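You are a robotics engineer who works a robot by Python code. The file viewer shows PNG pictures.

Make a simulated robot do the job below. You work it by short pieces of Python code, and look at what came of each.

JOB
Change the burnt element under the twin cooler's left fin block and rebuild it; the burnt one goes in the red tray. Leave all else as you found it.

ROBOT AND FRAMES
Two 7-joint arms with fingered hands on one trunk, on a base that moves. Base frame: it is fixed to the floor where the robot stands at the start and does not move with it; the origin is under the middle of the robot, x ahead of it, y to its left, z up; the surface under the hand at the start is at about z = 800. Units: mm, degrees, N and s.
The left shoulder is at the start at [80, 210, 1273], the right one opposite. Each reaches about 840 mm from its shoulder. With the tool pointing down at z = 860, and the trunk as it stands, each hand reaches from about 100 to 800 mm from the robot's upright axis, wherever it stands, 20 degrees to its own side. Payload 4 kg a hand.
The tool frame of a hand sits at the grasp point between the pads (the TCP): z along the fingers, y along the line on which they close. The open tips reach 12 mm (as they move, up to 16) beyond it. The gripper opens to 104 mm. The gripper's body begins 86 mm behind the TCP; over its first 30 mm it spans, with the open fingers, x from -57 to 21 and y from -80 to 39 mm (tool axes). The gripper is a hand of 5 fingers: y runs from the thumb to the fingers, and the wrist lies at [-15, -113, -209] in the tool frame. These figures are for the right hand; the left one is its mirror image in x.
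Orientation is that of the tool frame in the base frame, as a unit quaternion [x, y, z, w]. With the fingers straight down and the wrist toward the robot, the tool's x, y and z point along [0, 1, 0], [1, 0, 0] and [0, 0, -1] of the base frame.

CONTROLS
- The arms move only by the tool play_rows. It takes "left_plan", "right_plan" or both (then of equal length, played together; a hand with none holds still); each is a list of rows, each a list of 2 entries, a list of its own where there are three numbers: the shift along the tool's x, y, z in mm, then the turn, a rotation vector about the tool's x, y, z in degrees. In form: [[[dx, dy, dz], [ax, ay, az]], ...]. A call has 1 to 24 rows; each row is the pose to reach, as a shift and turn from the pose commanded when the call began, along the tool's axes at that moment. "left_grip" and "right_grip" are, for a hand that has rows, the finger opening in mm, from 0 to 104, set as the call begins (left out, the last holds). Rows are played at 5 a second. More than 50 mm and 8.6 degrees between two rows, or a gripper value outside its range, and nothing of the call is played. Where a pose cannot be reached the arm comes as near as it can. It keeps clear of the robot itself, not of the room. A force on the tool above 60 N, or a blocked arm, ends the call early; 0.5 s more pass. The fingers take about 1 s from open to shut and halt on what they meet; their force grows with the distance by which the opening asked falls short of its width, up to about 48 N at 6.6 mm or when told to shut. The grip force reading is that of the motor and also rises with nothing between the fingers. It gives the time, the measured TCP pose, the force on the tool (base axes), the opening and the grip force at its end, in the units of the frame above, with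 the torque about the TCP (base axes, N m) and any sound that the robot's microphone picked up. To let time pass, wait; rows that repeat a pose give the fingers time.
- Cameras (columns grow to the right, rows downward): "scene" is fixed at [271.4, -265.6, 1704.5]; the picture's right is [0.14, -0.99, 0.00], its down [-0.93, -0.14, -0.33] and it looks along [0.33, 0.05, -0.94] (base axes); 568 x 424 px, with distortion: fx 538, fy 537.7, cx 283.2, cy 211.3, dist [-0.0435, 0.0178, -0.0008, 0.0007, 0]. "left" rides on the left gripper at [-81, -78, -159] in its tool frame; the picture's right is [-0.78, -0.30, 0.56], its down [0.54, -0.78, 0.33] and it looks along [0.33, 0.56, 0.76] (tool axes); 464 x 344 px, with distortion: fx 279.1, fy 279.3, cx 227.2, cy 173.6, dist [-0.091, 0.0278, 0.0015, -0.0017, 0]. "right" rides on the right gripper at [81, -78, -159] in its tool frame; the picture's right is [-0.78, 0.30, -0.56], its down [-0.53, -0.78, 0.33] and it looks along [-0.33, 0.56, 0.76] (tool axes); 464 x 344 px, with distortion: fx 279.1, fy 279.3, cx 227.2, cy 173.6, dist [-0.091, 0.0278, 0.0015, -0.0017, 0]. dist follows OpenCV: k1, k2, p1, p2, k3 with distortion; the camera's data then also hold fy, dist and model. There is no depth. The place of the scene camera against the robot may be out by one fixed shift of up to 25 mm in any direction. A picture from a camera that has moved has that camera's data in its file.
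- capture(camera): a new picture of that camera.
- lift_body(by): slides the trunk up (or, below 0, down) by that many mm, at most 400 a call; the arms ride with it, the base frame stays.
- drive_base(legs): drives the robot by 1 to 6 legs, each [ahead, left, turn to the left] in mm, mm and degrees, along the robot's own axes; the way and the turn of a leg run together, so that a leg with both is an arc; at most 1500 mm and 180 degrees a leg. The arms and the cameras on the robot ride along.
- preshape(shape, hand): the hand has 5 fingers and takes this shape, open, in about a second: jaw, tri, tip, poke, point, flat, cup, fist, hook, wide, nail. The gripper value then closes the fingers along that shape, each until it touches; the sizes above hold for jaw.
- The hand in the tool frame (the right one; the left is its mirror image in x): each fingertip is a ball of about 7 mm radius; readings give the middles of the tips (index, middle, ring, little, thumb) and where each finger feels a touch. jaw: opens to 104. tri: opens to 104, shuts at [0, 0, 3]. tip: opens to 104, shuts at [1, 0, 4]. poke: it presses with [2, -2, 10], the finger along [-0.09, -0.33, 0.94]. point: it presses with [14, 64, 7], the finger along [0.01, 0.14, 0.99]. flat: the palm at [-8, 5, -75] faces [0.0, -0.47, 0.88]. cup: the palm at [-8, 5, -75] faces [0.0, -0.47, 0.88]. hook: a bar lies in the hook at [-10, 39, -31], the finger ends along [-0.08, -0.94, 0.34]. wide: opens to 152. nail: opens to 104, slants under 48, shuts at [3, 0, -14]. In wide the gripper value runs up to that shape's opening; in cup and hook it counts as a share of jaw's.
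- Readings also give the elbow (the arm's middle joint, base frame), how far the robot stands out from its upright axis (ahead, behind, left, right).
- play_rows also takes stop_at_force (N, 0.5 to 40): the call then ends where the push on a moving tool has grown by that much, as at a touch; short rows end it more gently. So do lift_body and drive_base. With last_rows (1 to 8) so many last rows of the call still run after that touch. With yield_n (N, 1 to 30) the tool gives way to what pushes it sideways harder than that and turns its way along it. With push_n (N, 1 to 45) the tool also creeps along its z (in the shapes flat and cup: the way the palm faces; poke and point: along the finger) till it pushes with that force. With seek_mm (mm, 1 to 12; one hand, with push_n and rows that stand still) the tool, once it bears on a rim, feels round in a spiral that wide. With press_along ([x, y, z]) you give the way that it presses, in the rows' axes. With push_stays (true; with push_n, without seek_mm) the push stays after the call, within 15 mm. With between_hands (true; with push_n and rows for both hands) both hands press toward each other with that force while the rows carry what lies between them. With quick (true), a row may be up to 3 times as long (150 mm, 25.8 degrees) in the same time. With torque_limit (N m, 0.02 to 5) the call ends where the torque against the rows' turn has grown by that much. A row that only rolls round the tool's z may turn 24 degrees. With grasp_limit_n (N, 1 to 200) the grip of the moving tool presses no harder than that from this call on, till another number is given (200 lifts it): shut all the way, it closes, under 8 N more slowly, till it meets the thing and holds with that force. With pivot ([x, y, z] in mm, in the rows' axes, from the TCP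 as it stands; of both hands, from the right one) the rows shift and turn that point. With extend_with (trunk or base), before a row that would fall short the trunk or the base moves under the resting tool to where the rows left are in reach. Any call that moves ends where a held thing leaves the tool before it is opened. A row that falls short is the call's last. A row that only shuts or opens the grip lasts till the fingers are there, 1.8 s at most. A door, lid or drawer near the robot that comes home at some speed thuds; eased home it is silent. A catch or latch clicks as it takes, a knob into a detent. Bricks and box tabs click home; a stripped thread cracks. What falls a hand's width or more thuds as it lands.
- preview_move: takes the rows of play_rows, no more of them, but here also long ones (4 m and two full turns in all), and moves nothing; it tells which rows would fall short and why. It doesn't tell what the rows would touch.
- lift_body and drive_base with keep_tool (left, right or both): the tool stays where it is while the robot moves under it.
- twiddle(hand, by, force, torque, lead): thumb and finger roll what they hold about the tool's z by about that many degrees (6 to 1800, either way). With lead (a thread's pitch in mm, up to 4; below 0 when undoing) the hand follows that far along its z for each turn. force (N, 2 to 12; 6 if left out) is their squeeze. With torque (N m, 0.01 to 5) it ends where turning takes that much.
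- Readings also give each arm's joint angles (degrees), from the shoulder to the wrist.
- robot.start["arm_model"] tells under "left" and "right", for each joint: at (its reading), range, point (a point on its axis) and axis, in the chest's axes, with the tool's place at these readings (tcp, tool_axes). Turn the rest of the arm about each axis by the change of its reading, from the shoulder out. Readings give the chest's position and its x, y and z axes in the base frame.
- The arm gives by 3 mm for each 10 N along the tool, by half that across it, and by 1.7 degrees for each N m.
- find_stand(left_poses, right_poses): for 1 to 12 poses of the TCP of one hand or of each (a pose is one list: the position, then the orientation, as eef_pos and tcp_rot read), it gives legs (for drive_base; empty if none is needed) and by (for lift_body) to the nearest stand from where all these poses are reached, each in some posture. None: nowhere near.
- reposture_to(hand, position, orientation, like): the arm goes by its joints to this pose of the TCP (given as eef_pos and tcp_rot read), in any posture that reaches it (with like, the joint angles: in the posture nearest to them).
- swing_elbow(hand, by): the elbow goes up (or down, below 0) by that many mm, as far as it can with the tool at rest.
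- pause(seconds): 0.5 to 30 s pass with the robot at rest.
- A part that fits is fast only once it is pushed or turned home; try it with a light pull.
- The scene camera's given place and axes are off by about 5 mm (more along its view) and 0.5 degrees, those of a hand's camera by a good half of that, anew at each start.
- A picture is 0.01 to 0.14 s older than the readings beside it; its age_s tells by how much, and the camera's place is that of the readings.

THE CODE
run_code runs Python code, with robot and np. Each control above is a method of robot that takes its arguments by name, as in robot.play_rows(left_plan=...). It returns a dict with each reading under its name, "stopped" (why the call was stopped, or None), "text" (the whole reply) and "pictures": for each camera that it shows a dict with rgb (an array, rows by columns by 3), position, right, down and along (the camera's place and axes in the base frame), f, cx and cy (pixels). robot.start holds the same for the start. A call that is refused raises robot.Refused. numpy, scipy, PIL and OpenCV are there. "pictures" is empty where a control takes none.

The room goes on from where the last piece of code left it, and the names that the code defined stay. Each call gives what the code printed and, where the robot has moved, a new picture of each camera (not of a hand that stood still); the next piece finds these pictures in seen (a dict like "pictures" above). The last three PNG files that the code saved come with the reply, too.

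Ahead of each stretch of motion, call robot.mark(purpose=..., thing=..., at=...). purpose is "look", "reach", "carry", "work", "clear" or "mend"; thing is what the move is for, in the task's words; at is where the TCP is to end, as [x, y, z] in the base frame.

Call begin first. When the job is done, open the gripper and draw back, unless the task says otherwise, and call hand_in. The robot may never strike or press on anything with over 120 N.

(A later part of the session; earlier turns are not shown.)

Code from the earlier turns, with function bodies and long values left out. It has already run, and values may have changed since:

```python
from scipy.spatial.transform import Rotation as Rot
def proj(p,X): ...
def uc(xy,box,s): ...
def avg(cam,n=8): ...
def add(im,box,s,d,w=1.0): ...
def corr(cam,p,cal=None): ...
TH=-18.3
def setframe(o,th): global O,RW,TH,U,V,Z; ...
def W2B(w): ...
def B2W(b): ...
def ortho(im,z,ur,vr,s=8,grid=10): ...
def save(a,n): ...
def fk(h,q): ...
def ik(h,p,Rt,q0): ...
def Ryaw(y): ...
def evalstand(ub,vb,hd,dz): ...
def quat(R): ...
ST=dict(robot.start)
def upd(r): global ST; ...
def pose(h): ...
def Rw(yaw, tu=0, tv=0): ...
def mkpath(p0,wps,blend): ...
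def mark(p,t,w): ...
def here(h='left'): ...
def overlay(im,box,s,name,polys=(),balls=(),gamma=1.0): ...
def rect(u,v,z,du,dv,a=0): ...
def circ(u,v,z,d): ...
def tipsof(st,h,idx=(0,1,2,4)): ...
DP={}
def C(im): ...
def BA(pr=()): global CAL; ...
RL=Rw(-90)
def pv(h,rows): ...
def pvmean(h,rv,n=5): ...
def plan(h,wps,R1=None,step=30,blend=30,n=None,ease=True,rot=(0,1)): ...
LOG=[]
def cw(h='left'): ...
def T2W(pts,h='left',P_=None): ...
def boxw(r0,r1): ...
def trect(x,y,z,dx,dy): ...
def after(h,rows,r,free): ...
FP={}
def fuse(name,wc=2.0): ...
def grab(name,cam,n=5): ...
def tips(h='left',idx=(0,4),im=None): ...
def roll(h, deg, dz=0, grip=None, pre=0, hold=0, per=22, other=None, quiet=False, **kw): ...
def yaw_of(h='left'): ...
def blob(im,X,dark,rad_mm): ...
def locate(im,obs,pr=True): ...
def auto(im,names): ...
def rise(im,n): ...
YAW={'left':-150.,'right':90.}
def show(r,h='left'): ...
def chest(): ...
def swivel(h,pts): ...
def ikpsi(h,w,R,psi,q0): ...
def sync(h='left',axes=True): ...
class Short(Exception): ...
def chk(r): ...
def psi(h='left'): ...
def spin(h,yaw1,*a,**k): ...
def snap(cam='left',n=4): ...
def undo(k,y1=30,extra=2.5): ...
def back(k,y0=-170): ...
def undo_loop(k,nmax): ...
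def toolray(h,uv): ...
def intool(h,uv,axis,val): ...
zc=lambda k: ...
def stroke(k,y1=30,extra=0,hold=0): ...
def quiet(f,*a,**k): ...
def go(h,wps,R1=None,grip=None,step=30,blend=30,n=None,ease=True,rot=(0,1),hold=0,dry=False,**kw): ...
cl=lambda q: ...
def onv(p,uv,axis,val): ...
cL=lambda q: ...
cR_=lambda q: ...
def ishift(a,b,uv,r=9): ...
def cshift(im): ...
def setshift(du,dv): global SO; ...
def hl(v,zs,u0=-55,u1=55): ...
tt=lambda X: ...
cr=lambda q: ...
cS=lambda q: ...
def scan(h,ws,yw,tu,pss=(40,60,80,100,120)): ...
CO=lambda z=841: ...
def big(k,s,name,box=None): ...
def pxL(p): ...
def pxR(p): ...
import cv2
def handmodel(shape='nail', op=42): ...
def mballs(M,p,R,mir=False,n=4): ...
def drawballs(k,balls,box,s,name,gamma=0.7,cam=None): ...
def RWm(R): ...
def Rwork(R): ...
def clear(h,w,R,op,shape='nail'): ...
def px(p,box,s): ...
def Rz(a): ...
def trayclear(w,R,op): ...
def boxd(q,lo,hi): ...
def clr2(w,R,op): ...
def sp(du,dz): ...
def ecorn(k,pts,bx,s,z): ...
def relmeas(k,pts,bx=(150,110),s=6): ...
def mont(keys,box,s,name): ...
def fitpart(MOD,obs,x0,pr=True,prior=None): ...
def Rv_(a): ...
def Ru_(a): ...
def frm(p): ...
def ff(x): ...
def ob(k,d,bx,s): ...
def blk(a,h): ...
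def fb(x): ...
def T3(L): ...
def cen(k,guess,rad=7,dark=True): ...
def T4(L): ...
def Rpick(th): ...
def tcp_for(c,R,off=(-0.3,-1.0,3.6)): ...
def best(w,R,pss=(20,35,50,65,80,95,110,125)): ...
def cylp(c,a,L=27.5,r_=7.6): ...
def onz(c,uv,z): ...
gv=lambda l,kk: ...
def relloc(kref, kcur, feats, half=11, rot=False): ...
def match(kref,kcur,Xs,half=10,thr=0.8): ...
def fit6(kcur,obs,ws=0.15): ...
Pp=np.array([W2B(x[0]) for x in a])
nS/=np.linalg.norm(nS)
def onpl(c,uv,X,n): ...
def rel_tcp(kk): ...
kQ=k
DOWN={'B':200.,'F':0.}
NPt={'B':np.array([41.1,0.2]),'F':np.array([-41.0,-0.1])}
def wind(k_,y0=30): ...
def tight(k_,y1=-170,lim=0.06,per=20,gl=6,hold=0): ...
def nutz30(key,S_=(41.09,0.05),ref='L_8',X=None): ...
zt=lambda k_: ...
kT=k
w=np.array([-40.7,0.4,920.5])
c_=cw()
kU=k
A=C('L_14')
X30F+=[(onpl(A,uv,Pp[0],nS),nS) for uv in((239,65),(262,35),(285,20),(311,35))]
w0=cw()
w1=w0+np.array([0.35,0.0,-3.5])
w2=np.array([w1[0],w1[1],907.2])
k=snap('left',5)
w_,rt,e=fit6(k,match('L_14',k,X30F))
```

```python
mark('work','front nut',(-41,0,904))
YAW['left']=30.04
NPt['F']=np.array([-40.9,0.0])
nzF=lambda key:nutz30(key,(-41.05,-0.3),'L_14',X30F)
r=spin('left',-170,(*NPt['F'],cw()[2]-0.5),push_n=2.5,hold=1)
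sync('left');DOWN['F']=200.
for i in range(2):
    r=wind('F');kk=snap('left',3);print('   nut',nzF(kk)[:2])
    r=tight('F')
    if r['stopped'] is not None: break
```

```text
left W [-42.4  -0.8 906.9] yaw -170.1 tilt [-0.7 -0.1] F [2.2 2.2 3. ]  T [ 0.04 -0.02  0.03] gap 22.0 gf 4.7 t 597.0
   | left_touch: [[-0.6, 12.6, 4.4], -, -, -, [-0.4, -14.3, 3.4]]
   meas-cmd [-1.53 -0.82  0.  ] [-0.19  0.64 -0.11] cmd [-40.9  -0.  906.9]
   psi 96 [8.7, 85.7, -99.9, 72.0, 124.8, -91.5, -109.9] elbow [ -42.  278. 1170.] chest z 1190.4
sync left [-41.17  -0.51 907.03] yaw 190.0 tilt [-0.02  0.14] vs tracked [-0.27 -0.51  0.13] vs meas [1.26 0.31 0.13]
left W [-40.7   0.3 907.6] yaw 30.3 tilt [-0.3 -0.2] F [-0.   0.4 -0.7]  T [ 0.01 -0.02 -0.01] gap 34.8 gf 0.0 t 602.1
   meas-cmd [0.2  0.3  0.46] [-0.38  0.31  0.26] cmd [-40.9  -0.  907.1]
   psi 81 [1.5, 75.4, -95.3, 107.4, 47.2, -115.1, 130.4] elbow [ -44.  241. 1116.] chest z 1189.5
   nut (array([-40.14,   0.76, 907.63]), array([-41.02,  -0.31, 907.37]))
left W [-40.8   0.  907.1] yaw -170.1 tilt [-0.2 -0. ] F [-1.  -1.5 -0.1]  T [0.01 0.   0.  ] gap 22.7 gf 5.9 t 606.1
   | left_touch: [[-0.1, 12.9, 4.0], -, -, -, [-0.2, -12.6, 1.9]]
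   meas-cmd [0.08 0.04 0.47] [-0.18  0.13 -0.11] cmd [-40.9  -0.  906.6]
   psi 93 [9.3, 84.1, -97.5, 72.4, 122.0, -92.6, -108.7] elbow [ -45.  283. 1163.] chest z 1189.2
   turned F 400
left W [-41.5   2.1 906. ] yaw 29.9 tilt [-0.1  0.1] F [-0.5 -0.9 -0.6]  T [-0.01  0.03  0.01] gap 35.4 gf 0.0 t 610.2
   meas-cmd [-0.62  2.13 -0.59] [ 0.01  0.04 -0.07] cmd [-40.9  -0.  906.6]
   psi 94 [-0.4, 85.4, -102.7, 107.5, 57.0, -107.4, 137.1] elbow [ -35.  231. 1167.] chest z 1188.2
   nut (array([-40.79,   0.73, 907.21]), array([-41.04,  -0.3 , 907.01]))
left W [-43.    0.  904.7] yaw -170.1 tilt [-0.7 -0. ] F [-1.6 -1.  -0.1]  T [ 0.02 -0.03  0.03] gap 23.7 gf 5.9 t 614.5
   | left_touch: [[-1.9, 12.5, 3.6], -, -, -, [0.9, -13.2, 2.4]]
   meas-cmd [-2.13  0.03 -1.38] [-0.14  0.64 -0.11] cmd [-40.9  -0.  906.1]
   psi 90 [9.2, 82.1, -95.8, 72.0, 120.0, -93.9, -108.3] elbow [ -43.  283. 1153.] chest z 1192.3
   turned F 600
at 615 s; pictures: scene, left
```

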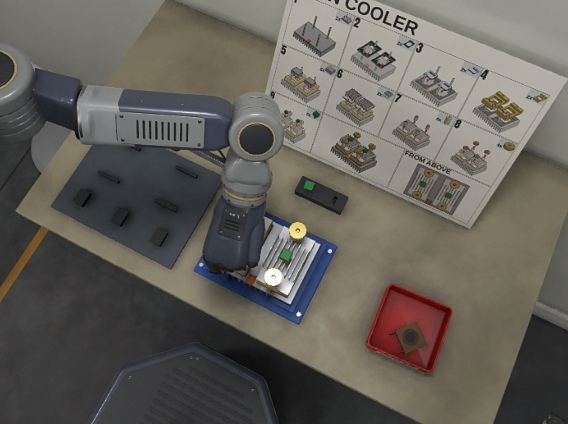

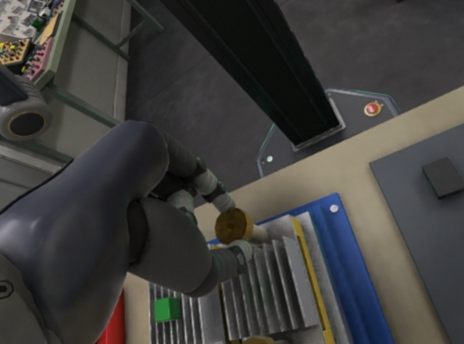

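```python
for i in range(4):
    r=wind('F');kk=snap('left',3);print('   nut',nzF(kk)[:2])
    r=tight('F')
    if r['stopped'] is not None: break
```

```text
left W [-40.3  -1.7 906.1] yaw 30.0 tilt [0.3 0. ] F [0.4 0.6 0.5]  T [ 0.04 -0.04 -0.02] gap 33.9 gf 0.0 t 618.4
   meas-cmd [ 0.56 -1.7   0.07] [-0.11 -0.28  0.01] cmd [-40.9  -0.  906. ]
   psi 91 [0.2, 82.4, -101.3, 107.5, 53.9, -109.3, 136.1] elbow [ -36.  233. 1154.] chest z 1190.5
   nut (array([-40.31,  -0.24, 906.04]), array([-41.14,  -0.28, 906.3 ]))
left W [-42.5  -0.1 906.2] yaw -170.1 tilt [-0.4 -0.3] F [-0.5 -0.7  0. ]  T [ 0.03 -0.06  0.01] gap 21.2 gf 5.9 t 622.5
   | left_touch: [[-0.1, 13.0, 3.8], -, -, -, [-0.1, -12.2, 3.5]]
   meas-cmd [-1.56 -0.09  0.68] [-0.42  0.41 -0.11] cmd [-40.9  -0.  905.5]
   psi 93 [9.2, 84.1, -97.4, 72.2, 122.3, -92.8, -108.9] elbow [ -44.  281. 1160.] chest z 1187.3
   turned F 800
left W [-42.4  -0.6 906.2] yaw 30.3 tilt [0.3 0.1] F [ 0.4  0.  -0.1]  T [-0.01 -0.01 -0.01] gap 35.4 gf 0.1 t 626.5
   meas-cmd [-1.5  -0.6   0.72] [-0.01 -0.32  0.26] cmd [-40.9  -0.  905.5]
   psi 92 [-0.3, 83.8, -102.2, 107.5, 55.4, -108.4, 137.1] elbow [ -37.  232. 1161.] chest z 1189.9
   nut (array([-40.78,  -0.39, 906.06]), array([-41.17,  -0.27, 905.64]))
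left W [-42.7  -0.4 906.3] yaw -170.4 tilt [-0.2 -0. ] F [-2.4 -1.6 -0.1]  T [-0.02 -0.01  0.  ] gap 20.2 gf 6.0 t 630.6
   | left_touch: [[-0.1, 12.1, 3.7], -, -, -, [0.5, -13.1, 3.5]]
   meas-cmd [-1.79 -0.38  1.33] [-0.18  0.13 -0.43] cmd [-40.9  -0.  905. ]
   psi 91 [9.3, 82.9, -96.2, 72.3, 120.3, -93.5, -108.5] elbow [ -46.  278. 1155.] chest z 1190.5
   turned F 1000
left W [-41.4  -1.4 904.8] yaw 30.3 tilt [ 0.2 -0.1] F [-0.5  0.3  0.1]  T [ 0.02 -0.02  0.03] gap 34.8 gf 0.0 t 634.4
   meas-cmd [-0.48 -1.41 -0.12] [-0.22 -0.24  0.26] cmd [-40.9  -0.  904.9]
   psi 90 [0.2, 82.2, -101.4, 107.5, 53.8, -109.2, 136.3] elbow [ -38.  234. 1154.] chest z 1191.0
   nut (array([-40.72,  -0.93, 906.02]), array([-41.2 ,  -0.26, 905.02]))
left W [-41.    0.5 903.5] yaw -170.0 tilt [-0.1  0.1] F [-1.  -0.5  1.2]  T [0.   0.   0.07] gap 20.7 gf 6.0 t 638.6
   | left_touch: [[-1.2, 13.3, 4.4], -, -, -, [0.7, -12.7, 2.9]]
   meas-cmd [-0.08  0.52 -0.91] [-0.08  0.07 -0.02] cmd [-40.9  -0.  904.4]
   psi 92 [9.1, 83.2, -97.6, 72.1, 121.1, -92.3, -108.7] elbow [ -43.  279. 1163.] chest z 1192.6
   turned F 1200
left W [-40.8   0.3 903.8] yaw 30.3 tilt [0.1 0.1] F [0.4 0.  0.4]  T [-0.04 -0.03  0.02] gap 34.1 gf 0.1 t 642.6
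   meas-cmd [ 0.11  0.26 -0.57] [-0.07 -0.17  0.26] cmd [-40.9  -0.  904.4]
   psi 93 [-0.4, 83.9, -103.0, 107.2, 55.5, -107.7, 137.5] elbow [ -36.  230. 1165.] chest z 1193.0
   nut (array([-40.79,  -0.75, 905.87]), array([-41.3 ,  -0.24, 904.68]))
left W [-41.8  -0.3 904.4] yaw -170.0 tilt [-0.3 -0.1] F [-1.5  0.1 -0.2]  T [-0.01  0.04  0.02] gap 23.1 gf 6.0 t 647.1
   | left_touch: [[0.4, 12.5, 3.7], -, -, -, [0.2, -13.3, 1.9]]
   meas-cmd [-0.87 -0.28  0.54] [-0.22  0.29 -0.02] cmd [-40.9  -0.  903.9]
   psi 90 [9.2, 82.2, -96.1, 71.9, 119.9, -93.4, -108.4] elbow [ -45.  282. 1153.] chest z 1193.2
   turned F 1400
at 647 s; pictures: scene
```

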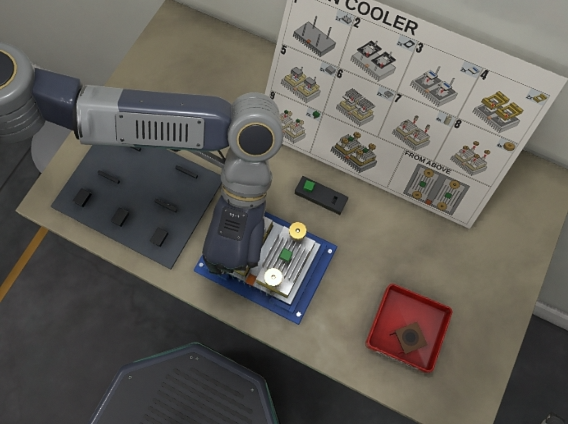

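```python
for i in range(2):
    r=wind('F');kk=snap('left',3);print('   nut',nzF(kk)[:2])
    r=tight('F',per=12)
    if r['stopped'] is not None: break
kW=snap('left',3)
```

```text
left W [-42.1  -0.5 904.1] yaw 30.1 tilt [0. 0.] F [-0.1 -0.4  0.8]  T [-0.05  0.03  0.02] gap 33.9 gf 0.1 t 650.9
   meas-cmd [-1.22 -0.5   0.29] [-0.14 -0.02  0.1 ] cmd [-40.9  -0.  903.8]
   psi 90 [0.2, 82.3, -101.3, 107.6, 54.0, -109.1, 136.1] elbow [ -37.  234. 1152.] chest z 1189.7
   nut (array([-41.58,  -0.74, 904.64]), array([-41.25,  -0.25, 903.65]))
left W [-41.3  -0.8 903.6] yaw -170.0 tilt [-0.1 -0.2] F [0.6 0.4 1.1]  T [ 0.01 -0.01  0.01] gap 22.6 gf 3.3 t 655.9
   | left_touch: [[-2.0, 13.1, 4.5], -, -, -, [0.8, -12.9, 3.2]]
   meas-cmd [-0.36 -0.84  0.3 ] [-0.34  0.09 -0.02] cmd [-40.9  -0.  903.3]
   psi 94 [8.9, 84.7, -99.4, 72.1, 123.1, -91.1, -109.7] elbow [ -43.  279. 1170.] chest z 1192.2
   turned F 1600
left W [-40.8  -0.8 902.2] yaw 30.3 tilt [ 0.3 -0.1] F [-0.9 -0.1  0. ]  T [-0.01  0.01  0.  ] gap 35.5 gf 0.1 t 659.7
   meas-cmd [ 0.05 -0.81 -1.06] [-0.26 -0.35  0.26] cmd [-40.9  -0.  903.3]
   psi 94 [-0.5, 84.2, -103.7, 107.2, 55.6, -106.9, 138.1] elbow [ -35.  231. 1168.] chest z 1192.8
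   nut (array([-41.07,  -0.67, 903.27]), array([-41.22,  -0.26, 903.03]))
left W [-40.5  -0.7 903.7] yaw -32.8 tilt [-0.3  0.4] F [-2.1 -0.5 -0.2]  T [-0.02  0.    0.06] gap 23.5 gf 6.1 t 662.8
   | left_touch: [[-1.1, 12.7, 2.7], -, -, -, [0.0, -12.9, 3.0]]
   | stopped in row 8 (left hand): the torque grew by the amount asked; the commanded pose is now the measured one
   meas-cmd [ 0.43 -0.68  0.  ] [0. 0. 0.] cmd [-40.9  -0.  903.7]
   psi 102 [24.4, 91.1, -111.0, 121.4, 41.1, -60.8, 81.5] elbow [ -69.  354. 1208.] chest z 1192.2
   turned F 1663
at 663 s; pictures: scene, left
```

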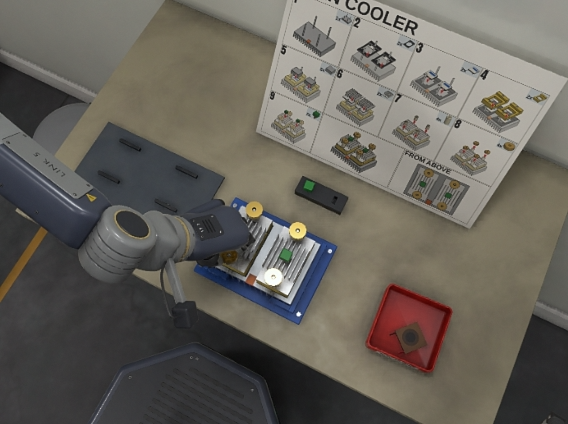

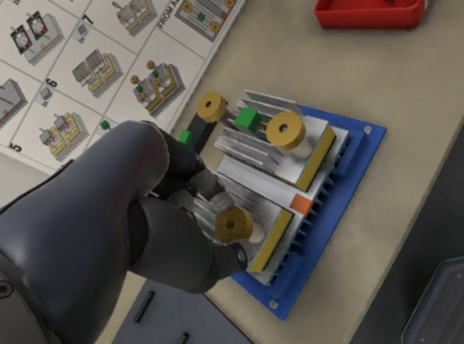

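```python
sync('left');YAW['left']=(yaw_of('left')+250)%360-250;print(YAW)
mark('reach','back nut',(*NPt['B'],903))
c_=cw()
r=go('left',[c_],n=1,grip=35)
r=go('left',[c_+[0,0,22],(*NPt['B'],926),(*NPt['B'],903.0)],R1=Rw(15),n=12,blend=14,rot=(0.1,0.85))
kX=snap('left',3);psi('left')
mark('work','back nut',(*NPt['B'],903))
r=tight('B',y1=-165,per=10)
k=snap('left',3)
mont([kX,k],(190,190,290,270),7,'/tmp/c.png')
```

```text
sync left [-41.07   0.27 903.77] yaw -32.65 tilt [-0.2   0.27] vs tracked [-0.17  0.27  0.07] vs meas [-0.6   0.96  0.07]
{'left': np.float64(-32.65407341696252), 'right': np.float64(0.0)}
left W [-40.5   0.7 903.8] yaw -32.8 tilt [-0.2  0.4] F [ 0.  -0.3  0.7] Fm [-0.5 -0.2 -0.4] T [ 0.03 -0.02  0.  ] gap 36.2 gf 0.0 t 664.3
   meas-cmd [0.56 0.4  0.03] [ 0.16 -0.01 -0.16] cmd [-41.1   0.3 903.8]
left W [ 39.6   0.4 902.9] yaw 15.1 tilt [-0.3  0.2] F [ 0.3  0.6 -0.1]  T [0.02 0.03 0.01] gap 36.2 gf 0.2 t 667.1
   meas-cmd [-1.5   0.18 -0.1 ] [0.16 0.3  0.09] cmd [ 41.1   0.2 903. ]
   psi 98 [8.5, 87.5, -104.6, 100.5, 49.8, -89.3, 112.3] elbow [ -40.  277. 1183.] chest z 1190.3
left W [ 39.4   0.3 903. ] yaw -14.1 tilt [0.1 0.2] F [-1.7  0.1 -1.5]  T [-0.01 -0.01  0.03] gap 23.1 gf 6.2 t 669.6
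   | left_touch: [[-1.3, 12.3, 4.2], -, -, -, [0.1, -13.0, 3.0]]
   | stopped in row 6 (left hand): the torque grew by the amount asked; the commanded pose is now the measured one
   meas-cmd [-1.69  0.11  0.  ] [0. 0. 0.] cmd [ 41.1   0.2 903. ]
   psi 102 [19.3, 90.6, -108.1, 106.9, 46.0, -66.6, 87.8] elbow [ -58.  332. 1201.] chest z 1192.0
   turned B 1629
at 670 s; pictures: scene, left, c.png
```

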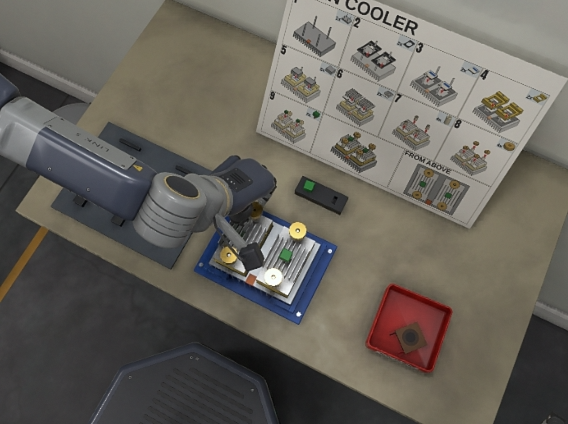

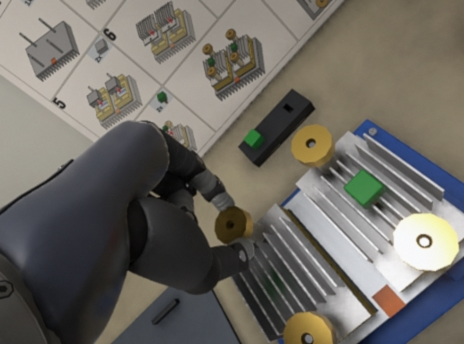

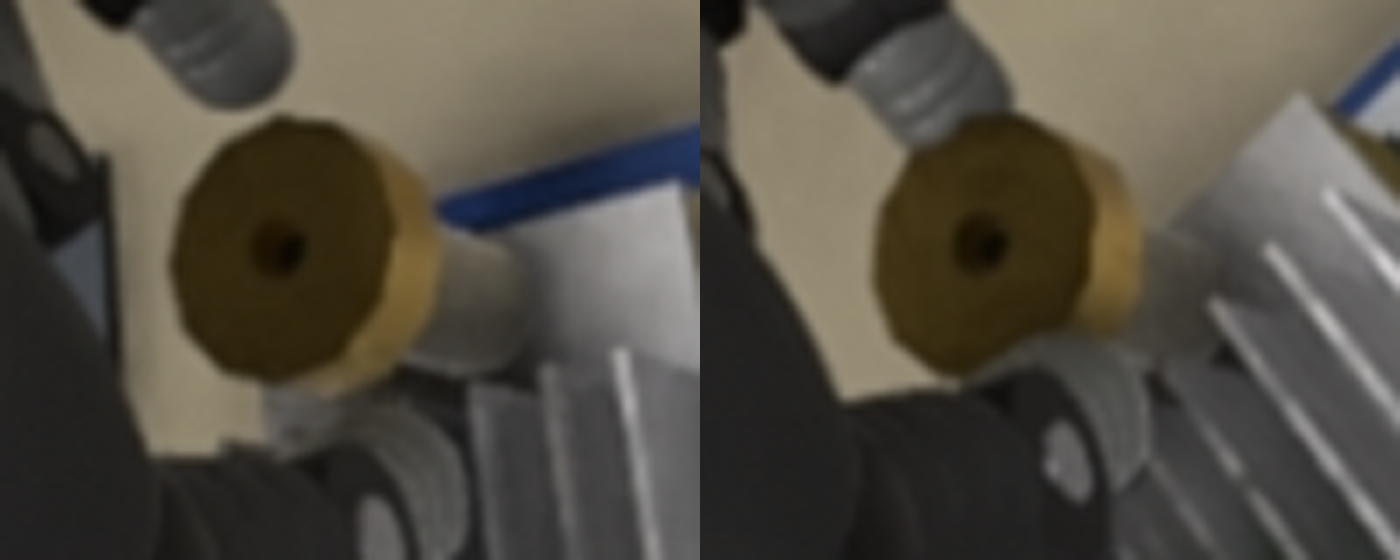

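```python
sync('left');YAW['left']=(yaw_of('left')+250)%360-250
kY=k
def snug(k_,deg,lim,gl=8,per=5):
    y0=YAW['left']
    r=spin('left',y0-deg,cw(),grip=12,per=per,hold=2,grasp_limit_n=gl,torque_limit=lim)
    DOWN[k_]+=y0-YAW['left'];print('   turned',k_,round(DOWN[k_]));return r
r=snug('B',60,0.10)
print(r['text'])
k=snap('left',3)
mont([kY,k],(190,190,290,270),7,'/tmp/c.png')
```

```text
sync left [ 41.02   0.81 902.97] yaw -14.36 tilt [0.17 0.1 ] vs tracked [-0.08  0.61 -0.03] vs meas [ 1.62  0.5  -0.03]
left W [ 39.9   0.5 902.8] yaw -52.1 tilt [0.1 0.3] F [-2.3 -0.3  0.5]  T [-0.    0.01  0.14] gap 24.5 gf 8.3 t 672.9
   | left_touch: [[-1.0, 12.8, 3.6], -, -, -, [0.1, -12.9, 3.1]]
   | stopped in row 9 (left hand): the torque grew by the amount asked; the commanded pose is now the measured one
   meas-cmd [-1.14 -0.34  0.  ] [0. 0. 0.] cmd [ 41.    0.8 902.8]
   psi 111 [27.3, 97.6, -113.7, 102.6, 69.1, -32.5, 36.7] elbow [ -79.  365. 1236.] chest z 1189.7
   turned B 1667
time_s: 672.9
left_eef_pos: [559.2, -174.5, 902.8]
left_tcp_rot: [0.986, 0.167, 0.002, -0.002]
left_wrist_force: [-2.3, 0.5, 0.5]
left_ft_torque: [0.0, 0.01, 0.14]
left_finger_gap: 24.5
left_grasp_force: 8.3
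left_shape: tip
left_fingertips: [[-0.3, 18.1, 2.8], [8.5, -2.8, -58.7], [25.3, -5.4, -64.2], [37.2, -5.1, -70.2], [-1.8, -18.3, 2.3]]
left_touch: [[-1.0, 12.8, 3.6], -, -, -, [0.1, -12.9, 3.1]]
left_joint angles: [27.3, 97.6, -113.7, 102.6, 69.1, -32.5, 36.7]
left_elbow: [562.8, 209.3, 1235.9]
right_eef_pos: [257.7, -570.0, 974.8]
right_tcp_rot: [0.811, 0.584, -0.002, -0.004]
right_wrist_force: [-0.7, 0.3, -0.6]
right_ft_torque: [0.0, 0.03, -0.02]
right_finger_gap: 42.5
right_grasp_force: 0.1
right_shape: nail
right_fingertips: [[1.1, 27.8, -14.0], [-8.9, -4.5, -47.1], [-24.6, -7.2, -54.8], [-36.3, -8.3, -62.1], [1.3, -29.0, -14.7]]
right_joint angles: [103.2, 38.9, -39.8, 113.6, 61.5, -107.8, -26.1]
right_elbow: [38.6, -395.6, 949.2]
left joints allow a turn about the tool's z of: [0.0, -150.0]
trunk travel left (down, up): [-566.0, 274.0]
robot x, y, heading: [131.9, -27.7, -18.1]
stands out: [517.0, 270.0, 433.0, 537.0]
chest position: [131.6, -31.7, 1189.7]
chest axes: [[0.9495, -0.3137, -0.0014], [0.3137, 0.9495, 0.0009], [0.0011, -0.0013, 1.0]]
stopped in row 9 (left hand): the torque grew by the amount asked; the commanded pose is now the measured one
at 673 s; pictures: scene, left, c.png
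```

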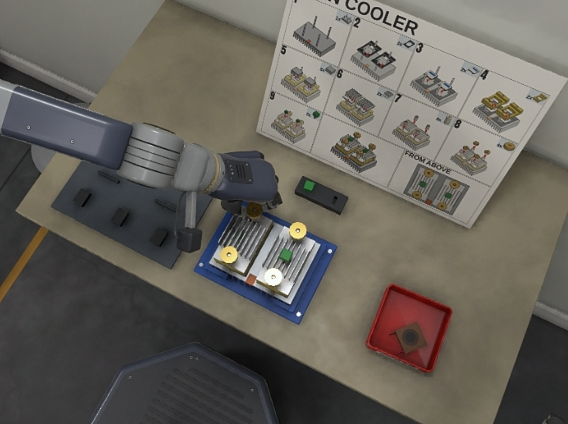

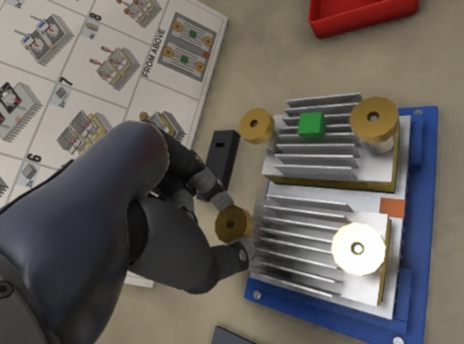

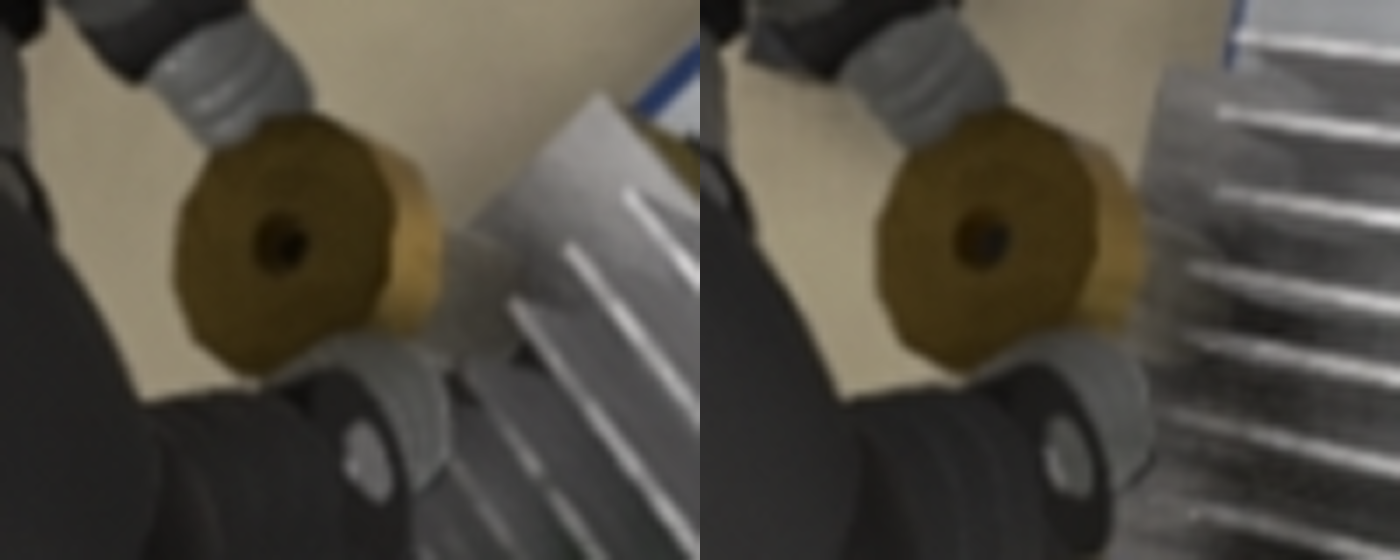

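```python
for l in LOG:
    t=float(gv(l,'time_s'))
    if 24<t<70 or 130<t<138:
        q=np.array(eval(gv(l,'left_tcp_rot')));y=Rot.from_quat(q).as_matrix()[:,1]
        ex=[x for x in l.split('\n') if not x.startswith(('time_s','left_','right_','trunk','robot x','stands','chest','left joints allow','right joints allow'))]
        print(t,'yaw',round((np.degrees(np.arctan2(y[1],y[0]))-TH+180)%360-180,1),'T',gv(l,'left_ft_torque'),'gap',gv(l,'left_finger_gap'),'gf',gv(l,'left_grasp_force'),ex)
```

```text
24.6 yaw -90.0 T  [0.02, 0.01, 0.0] gap  35.6 gf  0.1 []
53.0 yaw 90.0 T  [0.02, 0.04, 0.01] gap  19.8 gf  9.8 []
54.2 yaw 104.9 T  [0.01, -0.01, -0.03] gap  20.3 gf  10.1 []
59.4 yaw -150.1 T  [0.01, -0.01, -0.04] gap  21.7 gf  0.3 []
61.2 yaw -46.3 T  [-0.02, 0.03, 0.0] gap  20.0 gf  6.0 ["left hand out of reach, approached as far as the arm can: row 6 (row 6: the arm would meet the robot's body; short by 0.0 mm and 12.0 degrees)"]
65.9 yaw 173.7 T  [0.02, -0.01, -0.02] gap  36.1 gf  0.0 ['left hand out of reach, approached as far as the arm can: row 9 (row 9: joint 3, 7 at its end (1 is at the shoulder); short by 1.0 mm and 20.0 degrees)']
66.9 yaw 174.4 T  [0.01, 0.0, -0.01] gap  22.0 gf  2.4 []
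68.6 yaw -69.6 T  [0.03, -0.03, -0.03] gap  20.4 gf  6.3 []
131.0 yaw -169.9 T  [0.0, 0.02, 0.0] gap  34.4 gf  0.1 []
132.5 yaw -169.9 T  [0.01, 0.02, 0.06] gap  20.6 gf  7.7 []
133.1 yaw -165.8 T  [0.02, 0.04, 0.04] gap  20.8 gf  7.8 []
133.7 yaw -161.8 T  [0.01, 0.01, -0.05] gap  21.3 gf  8.0 []
134.5 yaw -154.9 T  [0.03, -0.01, -0.08] gap  19.5 gf  7.7 []
137.2 yaw 29.8 T  [-0.01, 0.0, -0.02] gap  17.7 gf  7.9 []
at 673 s; pictures: none, as the robot has not moved
```

```python
sync('left');YAW['left']=(yaw_of('left')+250)%360-250
mark('reach','front nut',(*NPt['F'],903))
c_=cw()
r=go('left',[c_],n=1,grip=35)
r=go('left',[c_+[0,0,22],(*NPt['F'],926),(-40.8,0,903.0)],R1=Rw(-45),n=11,blend=14,rot=(0.1,0.85))
kX=snap('left',3);psi('left')
mark('work','front nut',(*NPt['F'],903))
r=go('left',[cw()],n=1,grip=12,hold=1,grasp_limit_n=8)
kY=snap('left',3)
r=snug('F',70,0.125)
k=snap('left',3)
mont([kX,kY,k],(195,195,280,265),6,'/tmp/c.png')
```

```text
sync left [ 41.56   0.7  902.9 ] yaw -52.17 tilt [0.34 0.26] vs tracked [ 0.54 -0.1   0.1 ] vs meas [1.69 0.23 0.1 ]
left W [ 40.1   0.3 903.2] yaw -52.2 tilt [0.1 0.3] F [-0.3  0.4  0.5] Fm [-0.6 -0.   0.1] T [-0.   -0.02 -0.02] gap 33.5 gf 0.1 t 674.2
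   meas-cmd [-1.43 -0.36  0.3 ] [ 0.05  0.25 -0.07] cmd [ 41.6   0.7 902.9]
left W [-43.    0.4 903.7] yaw -45.2 tilt [-0.1 -0.1] F [-0.  -0.9 -0.4]  T [ 0.03  0.03 -0.02] gap 34.1 gf 0.1 t 676.8
   meas-cmd [-2.24  0.35  0.7 ] [-0.06  0.1  -0.22] cmd [-40.8   0.  903. ]
   psi 104 [28.8, 93.3, -111.8, 120.6, 45.3, -48.5, 66.5] elbow [ -82.  374. 1213.] chest z 1189.6
left W [-40.7   1.5 902.6] yaw -45.2 tilt [0. 0.] F [ 2.4 -0.   0.3] Fm [ 1.1 -0.5 -0.1] T [0.03 0.01 0.  ] gap 27.6 gf 7.9 t 677.9
   | left_touch: [[0.0, 13.8, 2.9], -, -, -, [-0.2, -12.8, 2.4]]
   meas-cmd [ 0.13  1.47 -0.4 ] [ 0.   -0.   -0.22] cmd [-40.8   0.  903. ]
left W [-40.5  -0.6 903.6] yaw -109.4 tilt [-0.5  0. ] F [-0.2  1.3 -0.4]  T [ 0.   -0.01  0.11] gap 24.0 gf 8.1 t 682.5
   | left_touch: [[-1.2, 13.6, 3.6], -, -, -, [-0.3, -13.2, 1.9]]
   | stopped in row 14 (left hand): the torque grew by the amount asked; the commanded pose is now the measured one
   meas-cmd [ 0.3  -0.59  0.  ] [0. 0. 0.] cmd [-40.8   0.  903.6]
   psi 97 [30.0, 86.8, -104.3, 96.4, 116.6, -51.5, -56.9] elbow [ -86.  381. 1182.] chest z 1194.0
   turned F 1727
at 682 s; pictures: scene, left, c.png
```

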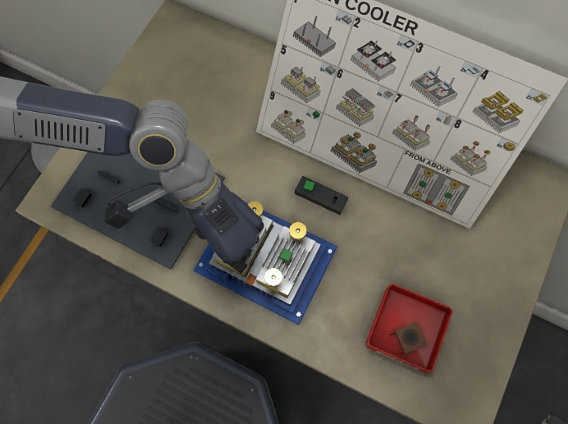

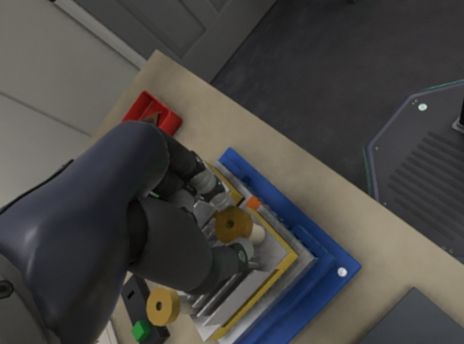

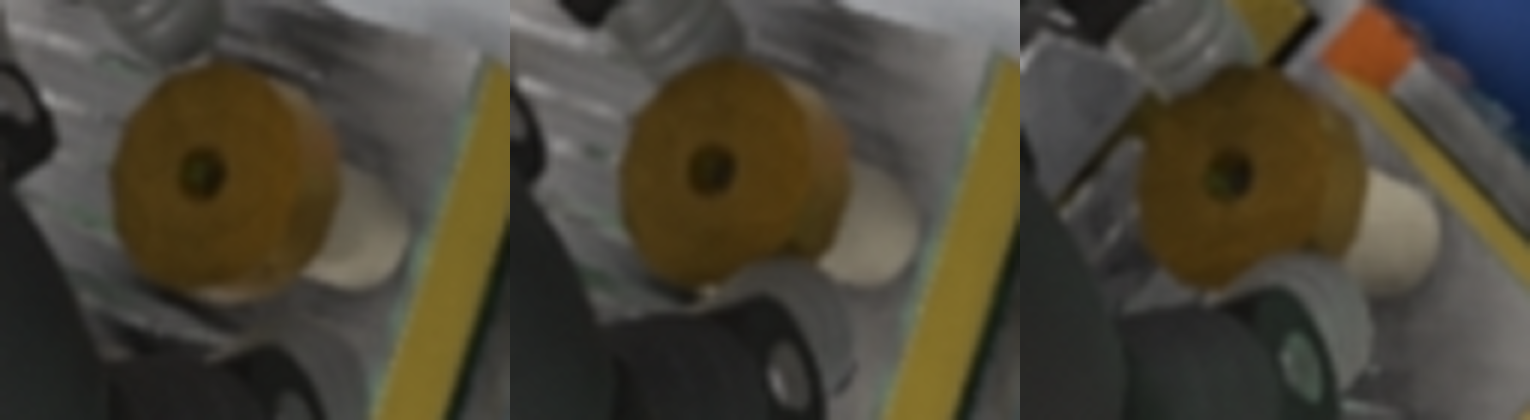

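```python
def polar(key,zt_=903.2,g=(229.5,224.5)):
    c=C(key);uv=cen(key,g,4.5);p,R=FP[key];X=onz(c,uv,zt_)
    a=np.radians(np.arange(0,360,1.0));rr=np.arange(4,15.5,0.2)
    P=X+(rr[:,None,None]*(np.cos(a)[None,:,None]*R[:,0]+np.sin(a)[None,:,None]*R[:,1]))
    q=proj(c,P.reshape(-1,3)).reshape(len(rr),360,2).astype(np.float32)
    return cv2.remap(c['rgb'],q[...,0],q[...,1],cv2.INTER_CUBIC)
k=snap('left',16)
ims=[polar(x) for x in(kW,kX,kY,k)]
o=np.vstack([np.clip((i.astype(float)-20)*2.2,0,255).astype(np.uint8) for i in ims]);save(cv2.resize(o,None,fx=4,fy=4,interpolation=cv2.INTER_CUBIC),'/tmp/a.png')
r_=upd(robot.preview_move(left_plan=[[[0,0,0],[0,0,0]]])) if False else None
print(ST['left_ft_torque'])
```

```text
[0.0, -0.01, 0.11]
at 682 s; pictures: a.png
```

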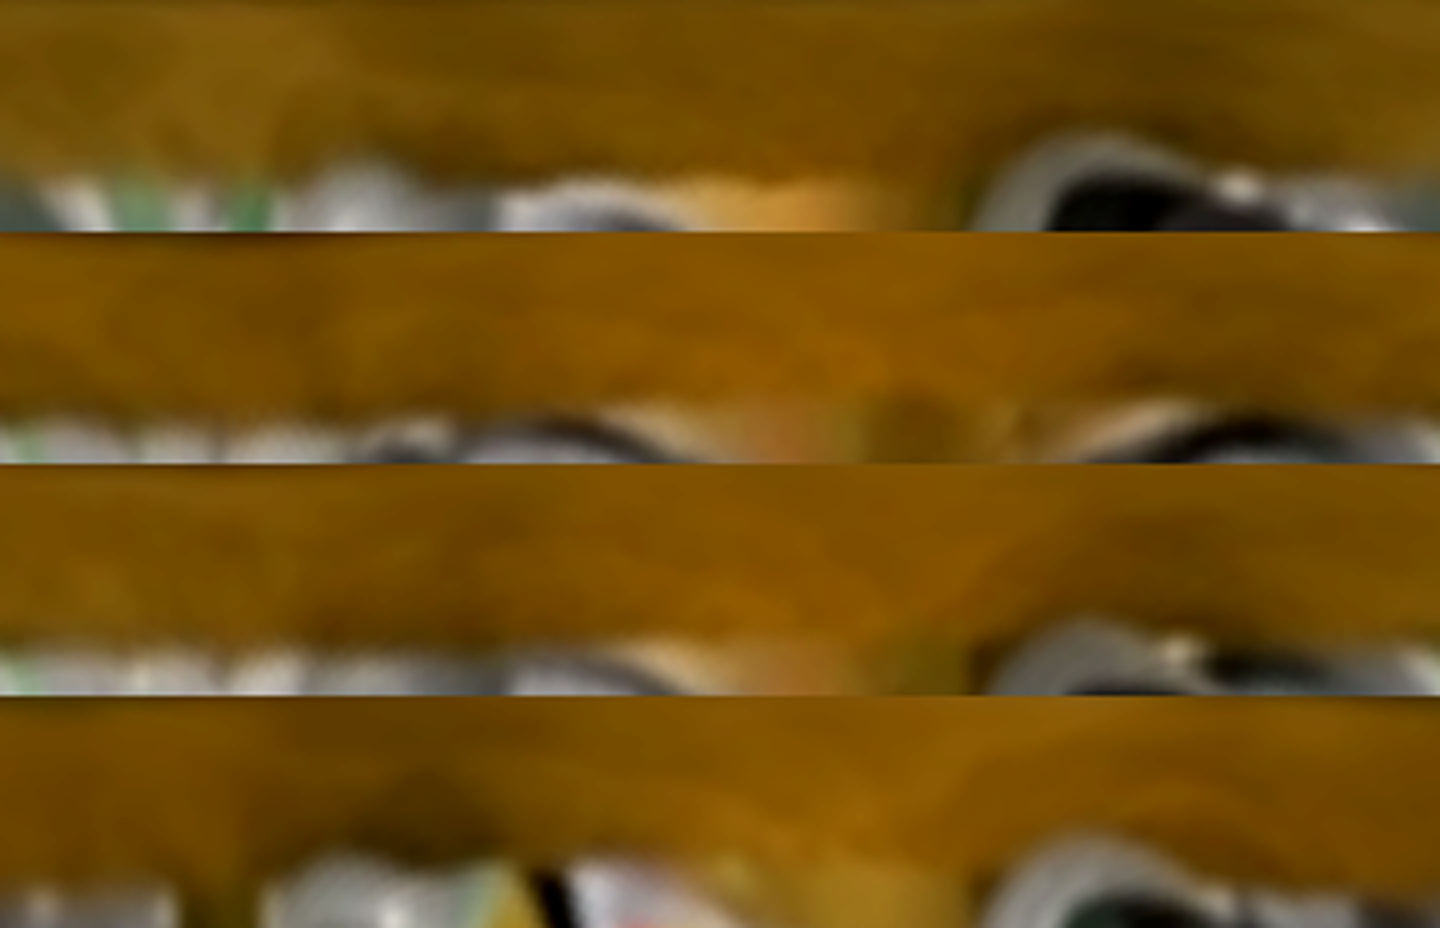

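```python
sync('left');YAW['left']=(yaw_of('left')+250)%360-250
kY=k
r=snug('F',15,0.045,per=3)
k=snap('left',6)
mont([kY,k],(195,195,280,265),8,'/tmp/c.png')
```

```text
sync left [-40.77  -0.32 903.04] yaw -109.71 tilt [-0.23 -0.22] vs tracked [ 0.03 -0.32 -0.56] vs meas [-0.27  0.27 -0.56]
left W [-42.4  -0.3 903.7] yaw -116.8 tilt [-0.4 -0.4] F [0.1 1.4 0.3]  T [-0.02 -0.04  0.11] gap 24.2 gf 7.6 t 683.8
   | left_touch: [[-0.4, 12.7, 3.6], -, -, -, [2.0, -12.6, 1.8]]
   | stopped in row 3 (left hand): the torque grew by the amount asked; the commanded pose is now the measured one
   meas-cmd [-1.63  0.04  0.  ] [0. 0. 0.] cmd [-40.8  -0.3 903.7]
   psi 95 [28.4, 84.8, -102.3, 93.2, 118.3, -57.6, -64.7] elbow [ -80.  371. 1169.] chest z 1194.0
   turned F 1734
at 684 s; pictures: scene, left, c.png
```

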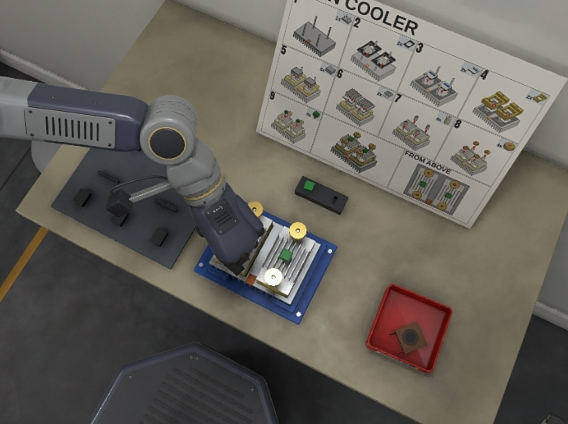

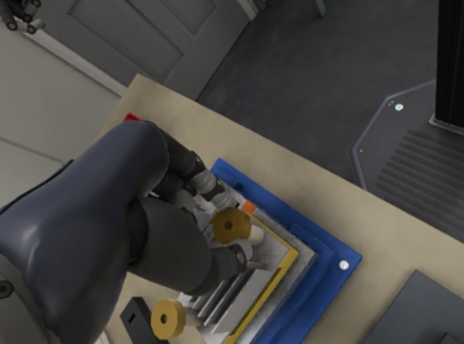

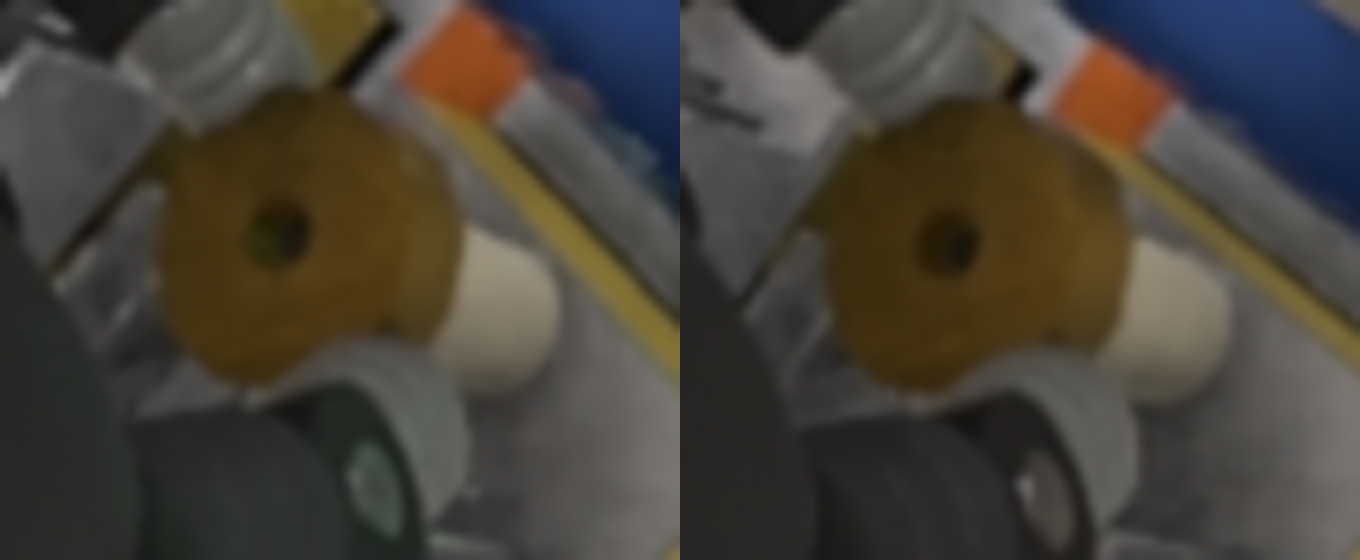

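```python
for l in LOG:
    t=float(gv(l,'time_s'))
    if t<24:
        ex=[x for x in l.split('\n') if not x.startswith(('time_s','left_','right_','trunk','robot x','stands','chest','left joints allow','right joints allow'))]
        print(t,B2W(np.array(eval(gv(l,'left_eef_pos')))).round(1),'F',gv(l,'left_wrist_force'),gv(l,'left_mean force') if 'left_mean force' in l else '','gap',gv(l,'left_finger_gap'),'gf',gv(l,'left_grasp_force'),ex)
for kk in['L1','L2','L3','L4','L5','L6','L7','L8']: print(kk,B2W(FP[kk][0]).round(1),kk in DP)
mont(['L2','L3','L4'],(180,175,300,285),4,'/tmp/a.png');mont(['L5','L6','L7'],(180,175,300,285),4,'/tmp/b.png');mont(['L8'],(180,175,300,285),4,'/tmp/c.png')
```

```text
11.8 [  0.5   1.1 898.6] F  [-0.7, -0.7, -0.9]  [-0.18, -0.8, 0.57] gap  7.1 gf  15.0 []
13.2 [  1.    0.  902.5] F  [-0.9, -1.1, 0.3]  [-0.82, -1.41, -0.69] gap  6.5 gf  7.1 ['heard: pop']
14.3 [  0.9  -0.3 925.2] F  [0.3, 0.2, 0.6]  gap  5.8 gf  7.1 []
17.2 [145.7 -47.9 846.7] F  [0.1, 0.0, -0.2]  gap  5.8 gf  7.7 []
19.5 [146.3 -48.7 828.3] F  [0.6, 0.0, -0.6]  gap  5.8 gf  6.8 ["stopped in row 8 (left hand): the force on the tool changed by as much as was asked; the commanded pose now lies on the row's line, as far along as the tool got"]
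21.2 [146.2 -48.6 828.1] F  [-0.1, -1.0, -0.6]  gap  29.5 gf  0.2 []
23.6 [ 41.3  -0.3 924.5] F  [-0.1, 0.4, 0.2]  gap  37.1 gf  0.1 []
L1 [176.4  59.1 984.6] True
L2 [ -2.7   1.2 944.1] True
L3 [ -1.1  -0.2 900.2] True
L4 [  0.6   0.1 899.2] True
L5 [  0.6   0.1 902.2] True
L6 [  0.7  -0.5 925.2] True
L7 [146.  -48.1 847.5] True
L8 [146.4 -48.4 828.4] True
at 684 s; pictures: a.png, b.png, c.png
```

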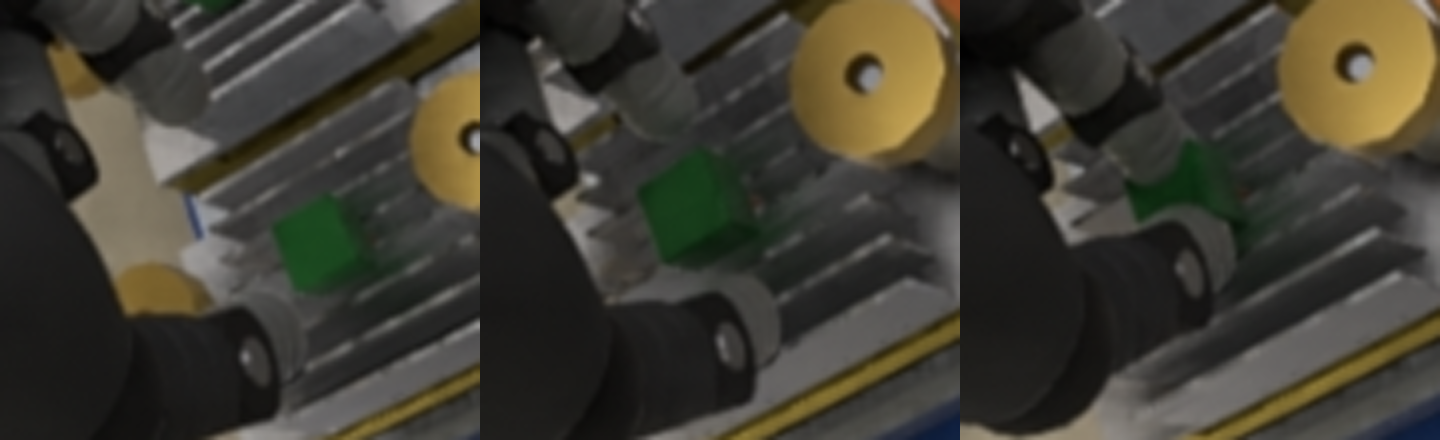

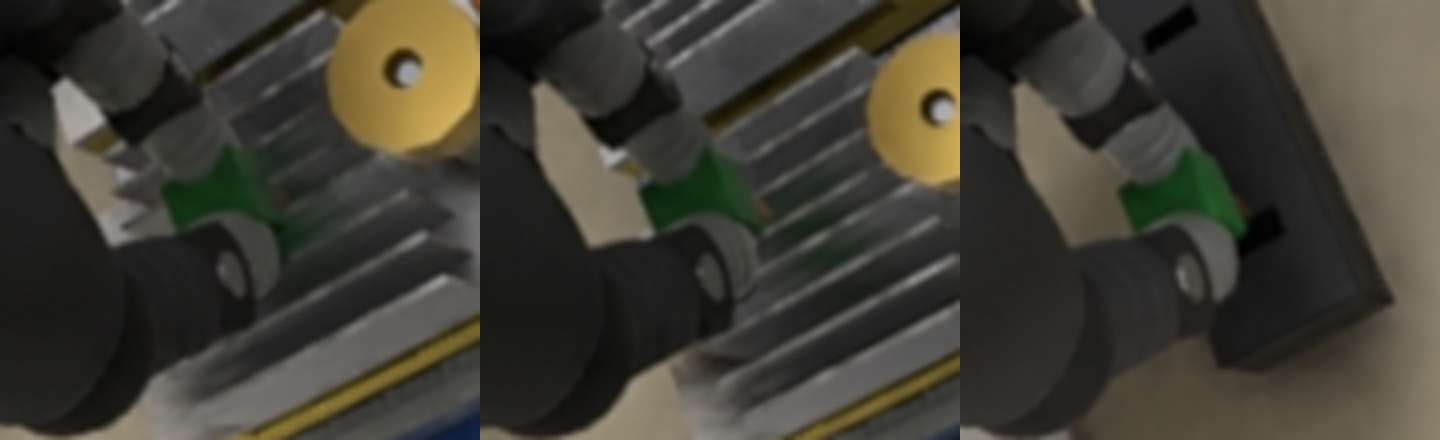

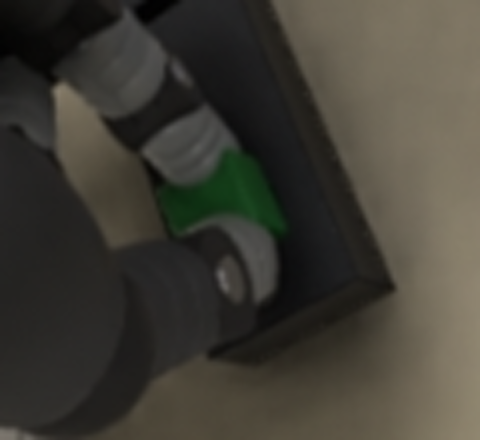

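```python
sync('left')
mark('reach','probe',(146.3,-48.2,829))
c_=cw()
r=go('left',[c_],n=1,grip=32)
r=go('left',[c_+[0,0,28],(70,-25,932),(146.3,-48.2,900),(146.3,-48.2,848)],R1=RL,n=16,blend=28,rot=(0.1,0.7),hold=1)
k=snap('left',5);psi('left');kZ=k
mont(['L7',k],(190,180,310,290),6,'/tmp/a.png')
```

```text
sync left [-41.38  -0.13 903.  ] yaw -117.1 tilt [-0.2  -0.38] vs tracked [-0.61  0.19 -0.7 ] vs meas [ 1.02  0.15 -0.7 ]
left W [-41.9  -0.8 902.2] yaw -117.1 tilt [-0.4 -0.2] F [ 0.8 -0.7  0.1] Fm [-0.1  0.7  0.4] T [-0.01 -0.01  0.  ] gap 31.8 gf 0.0 t 685.1
   meas-cmd [-0.54 -0.62 -0.8 ] [ 0.18  0.16 -0.05] cmd [-41.4  -0.1 903. ]
left W [146.2 -46.3 848.3] yaw -90.0 tilt [-0.2 -0. ] F [-0.3  0.4  0.2]  T [ 0.   -0.01  0.  ] gap 32.3 gf 0.1 t 688.7
   meas-cmd [-0.09  1.92  0.3 ] [-0.04  0.23  0.01] cmd [146.3 -48.2 848. ]
   psi 92 [8.0, 77.2, -98.0, 47.9, 119.8, -54.5, -64.1] elbow [ -49.  272. 1133.] chest z 1194.9
at 689 s; pictures: scene, left, a.png
```

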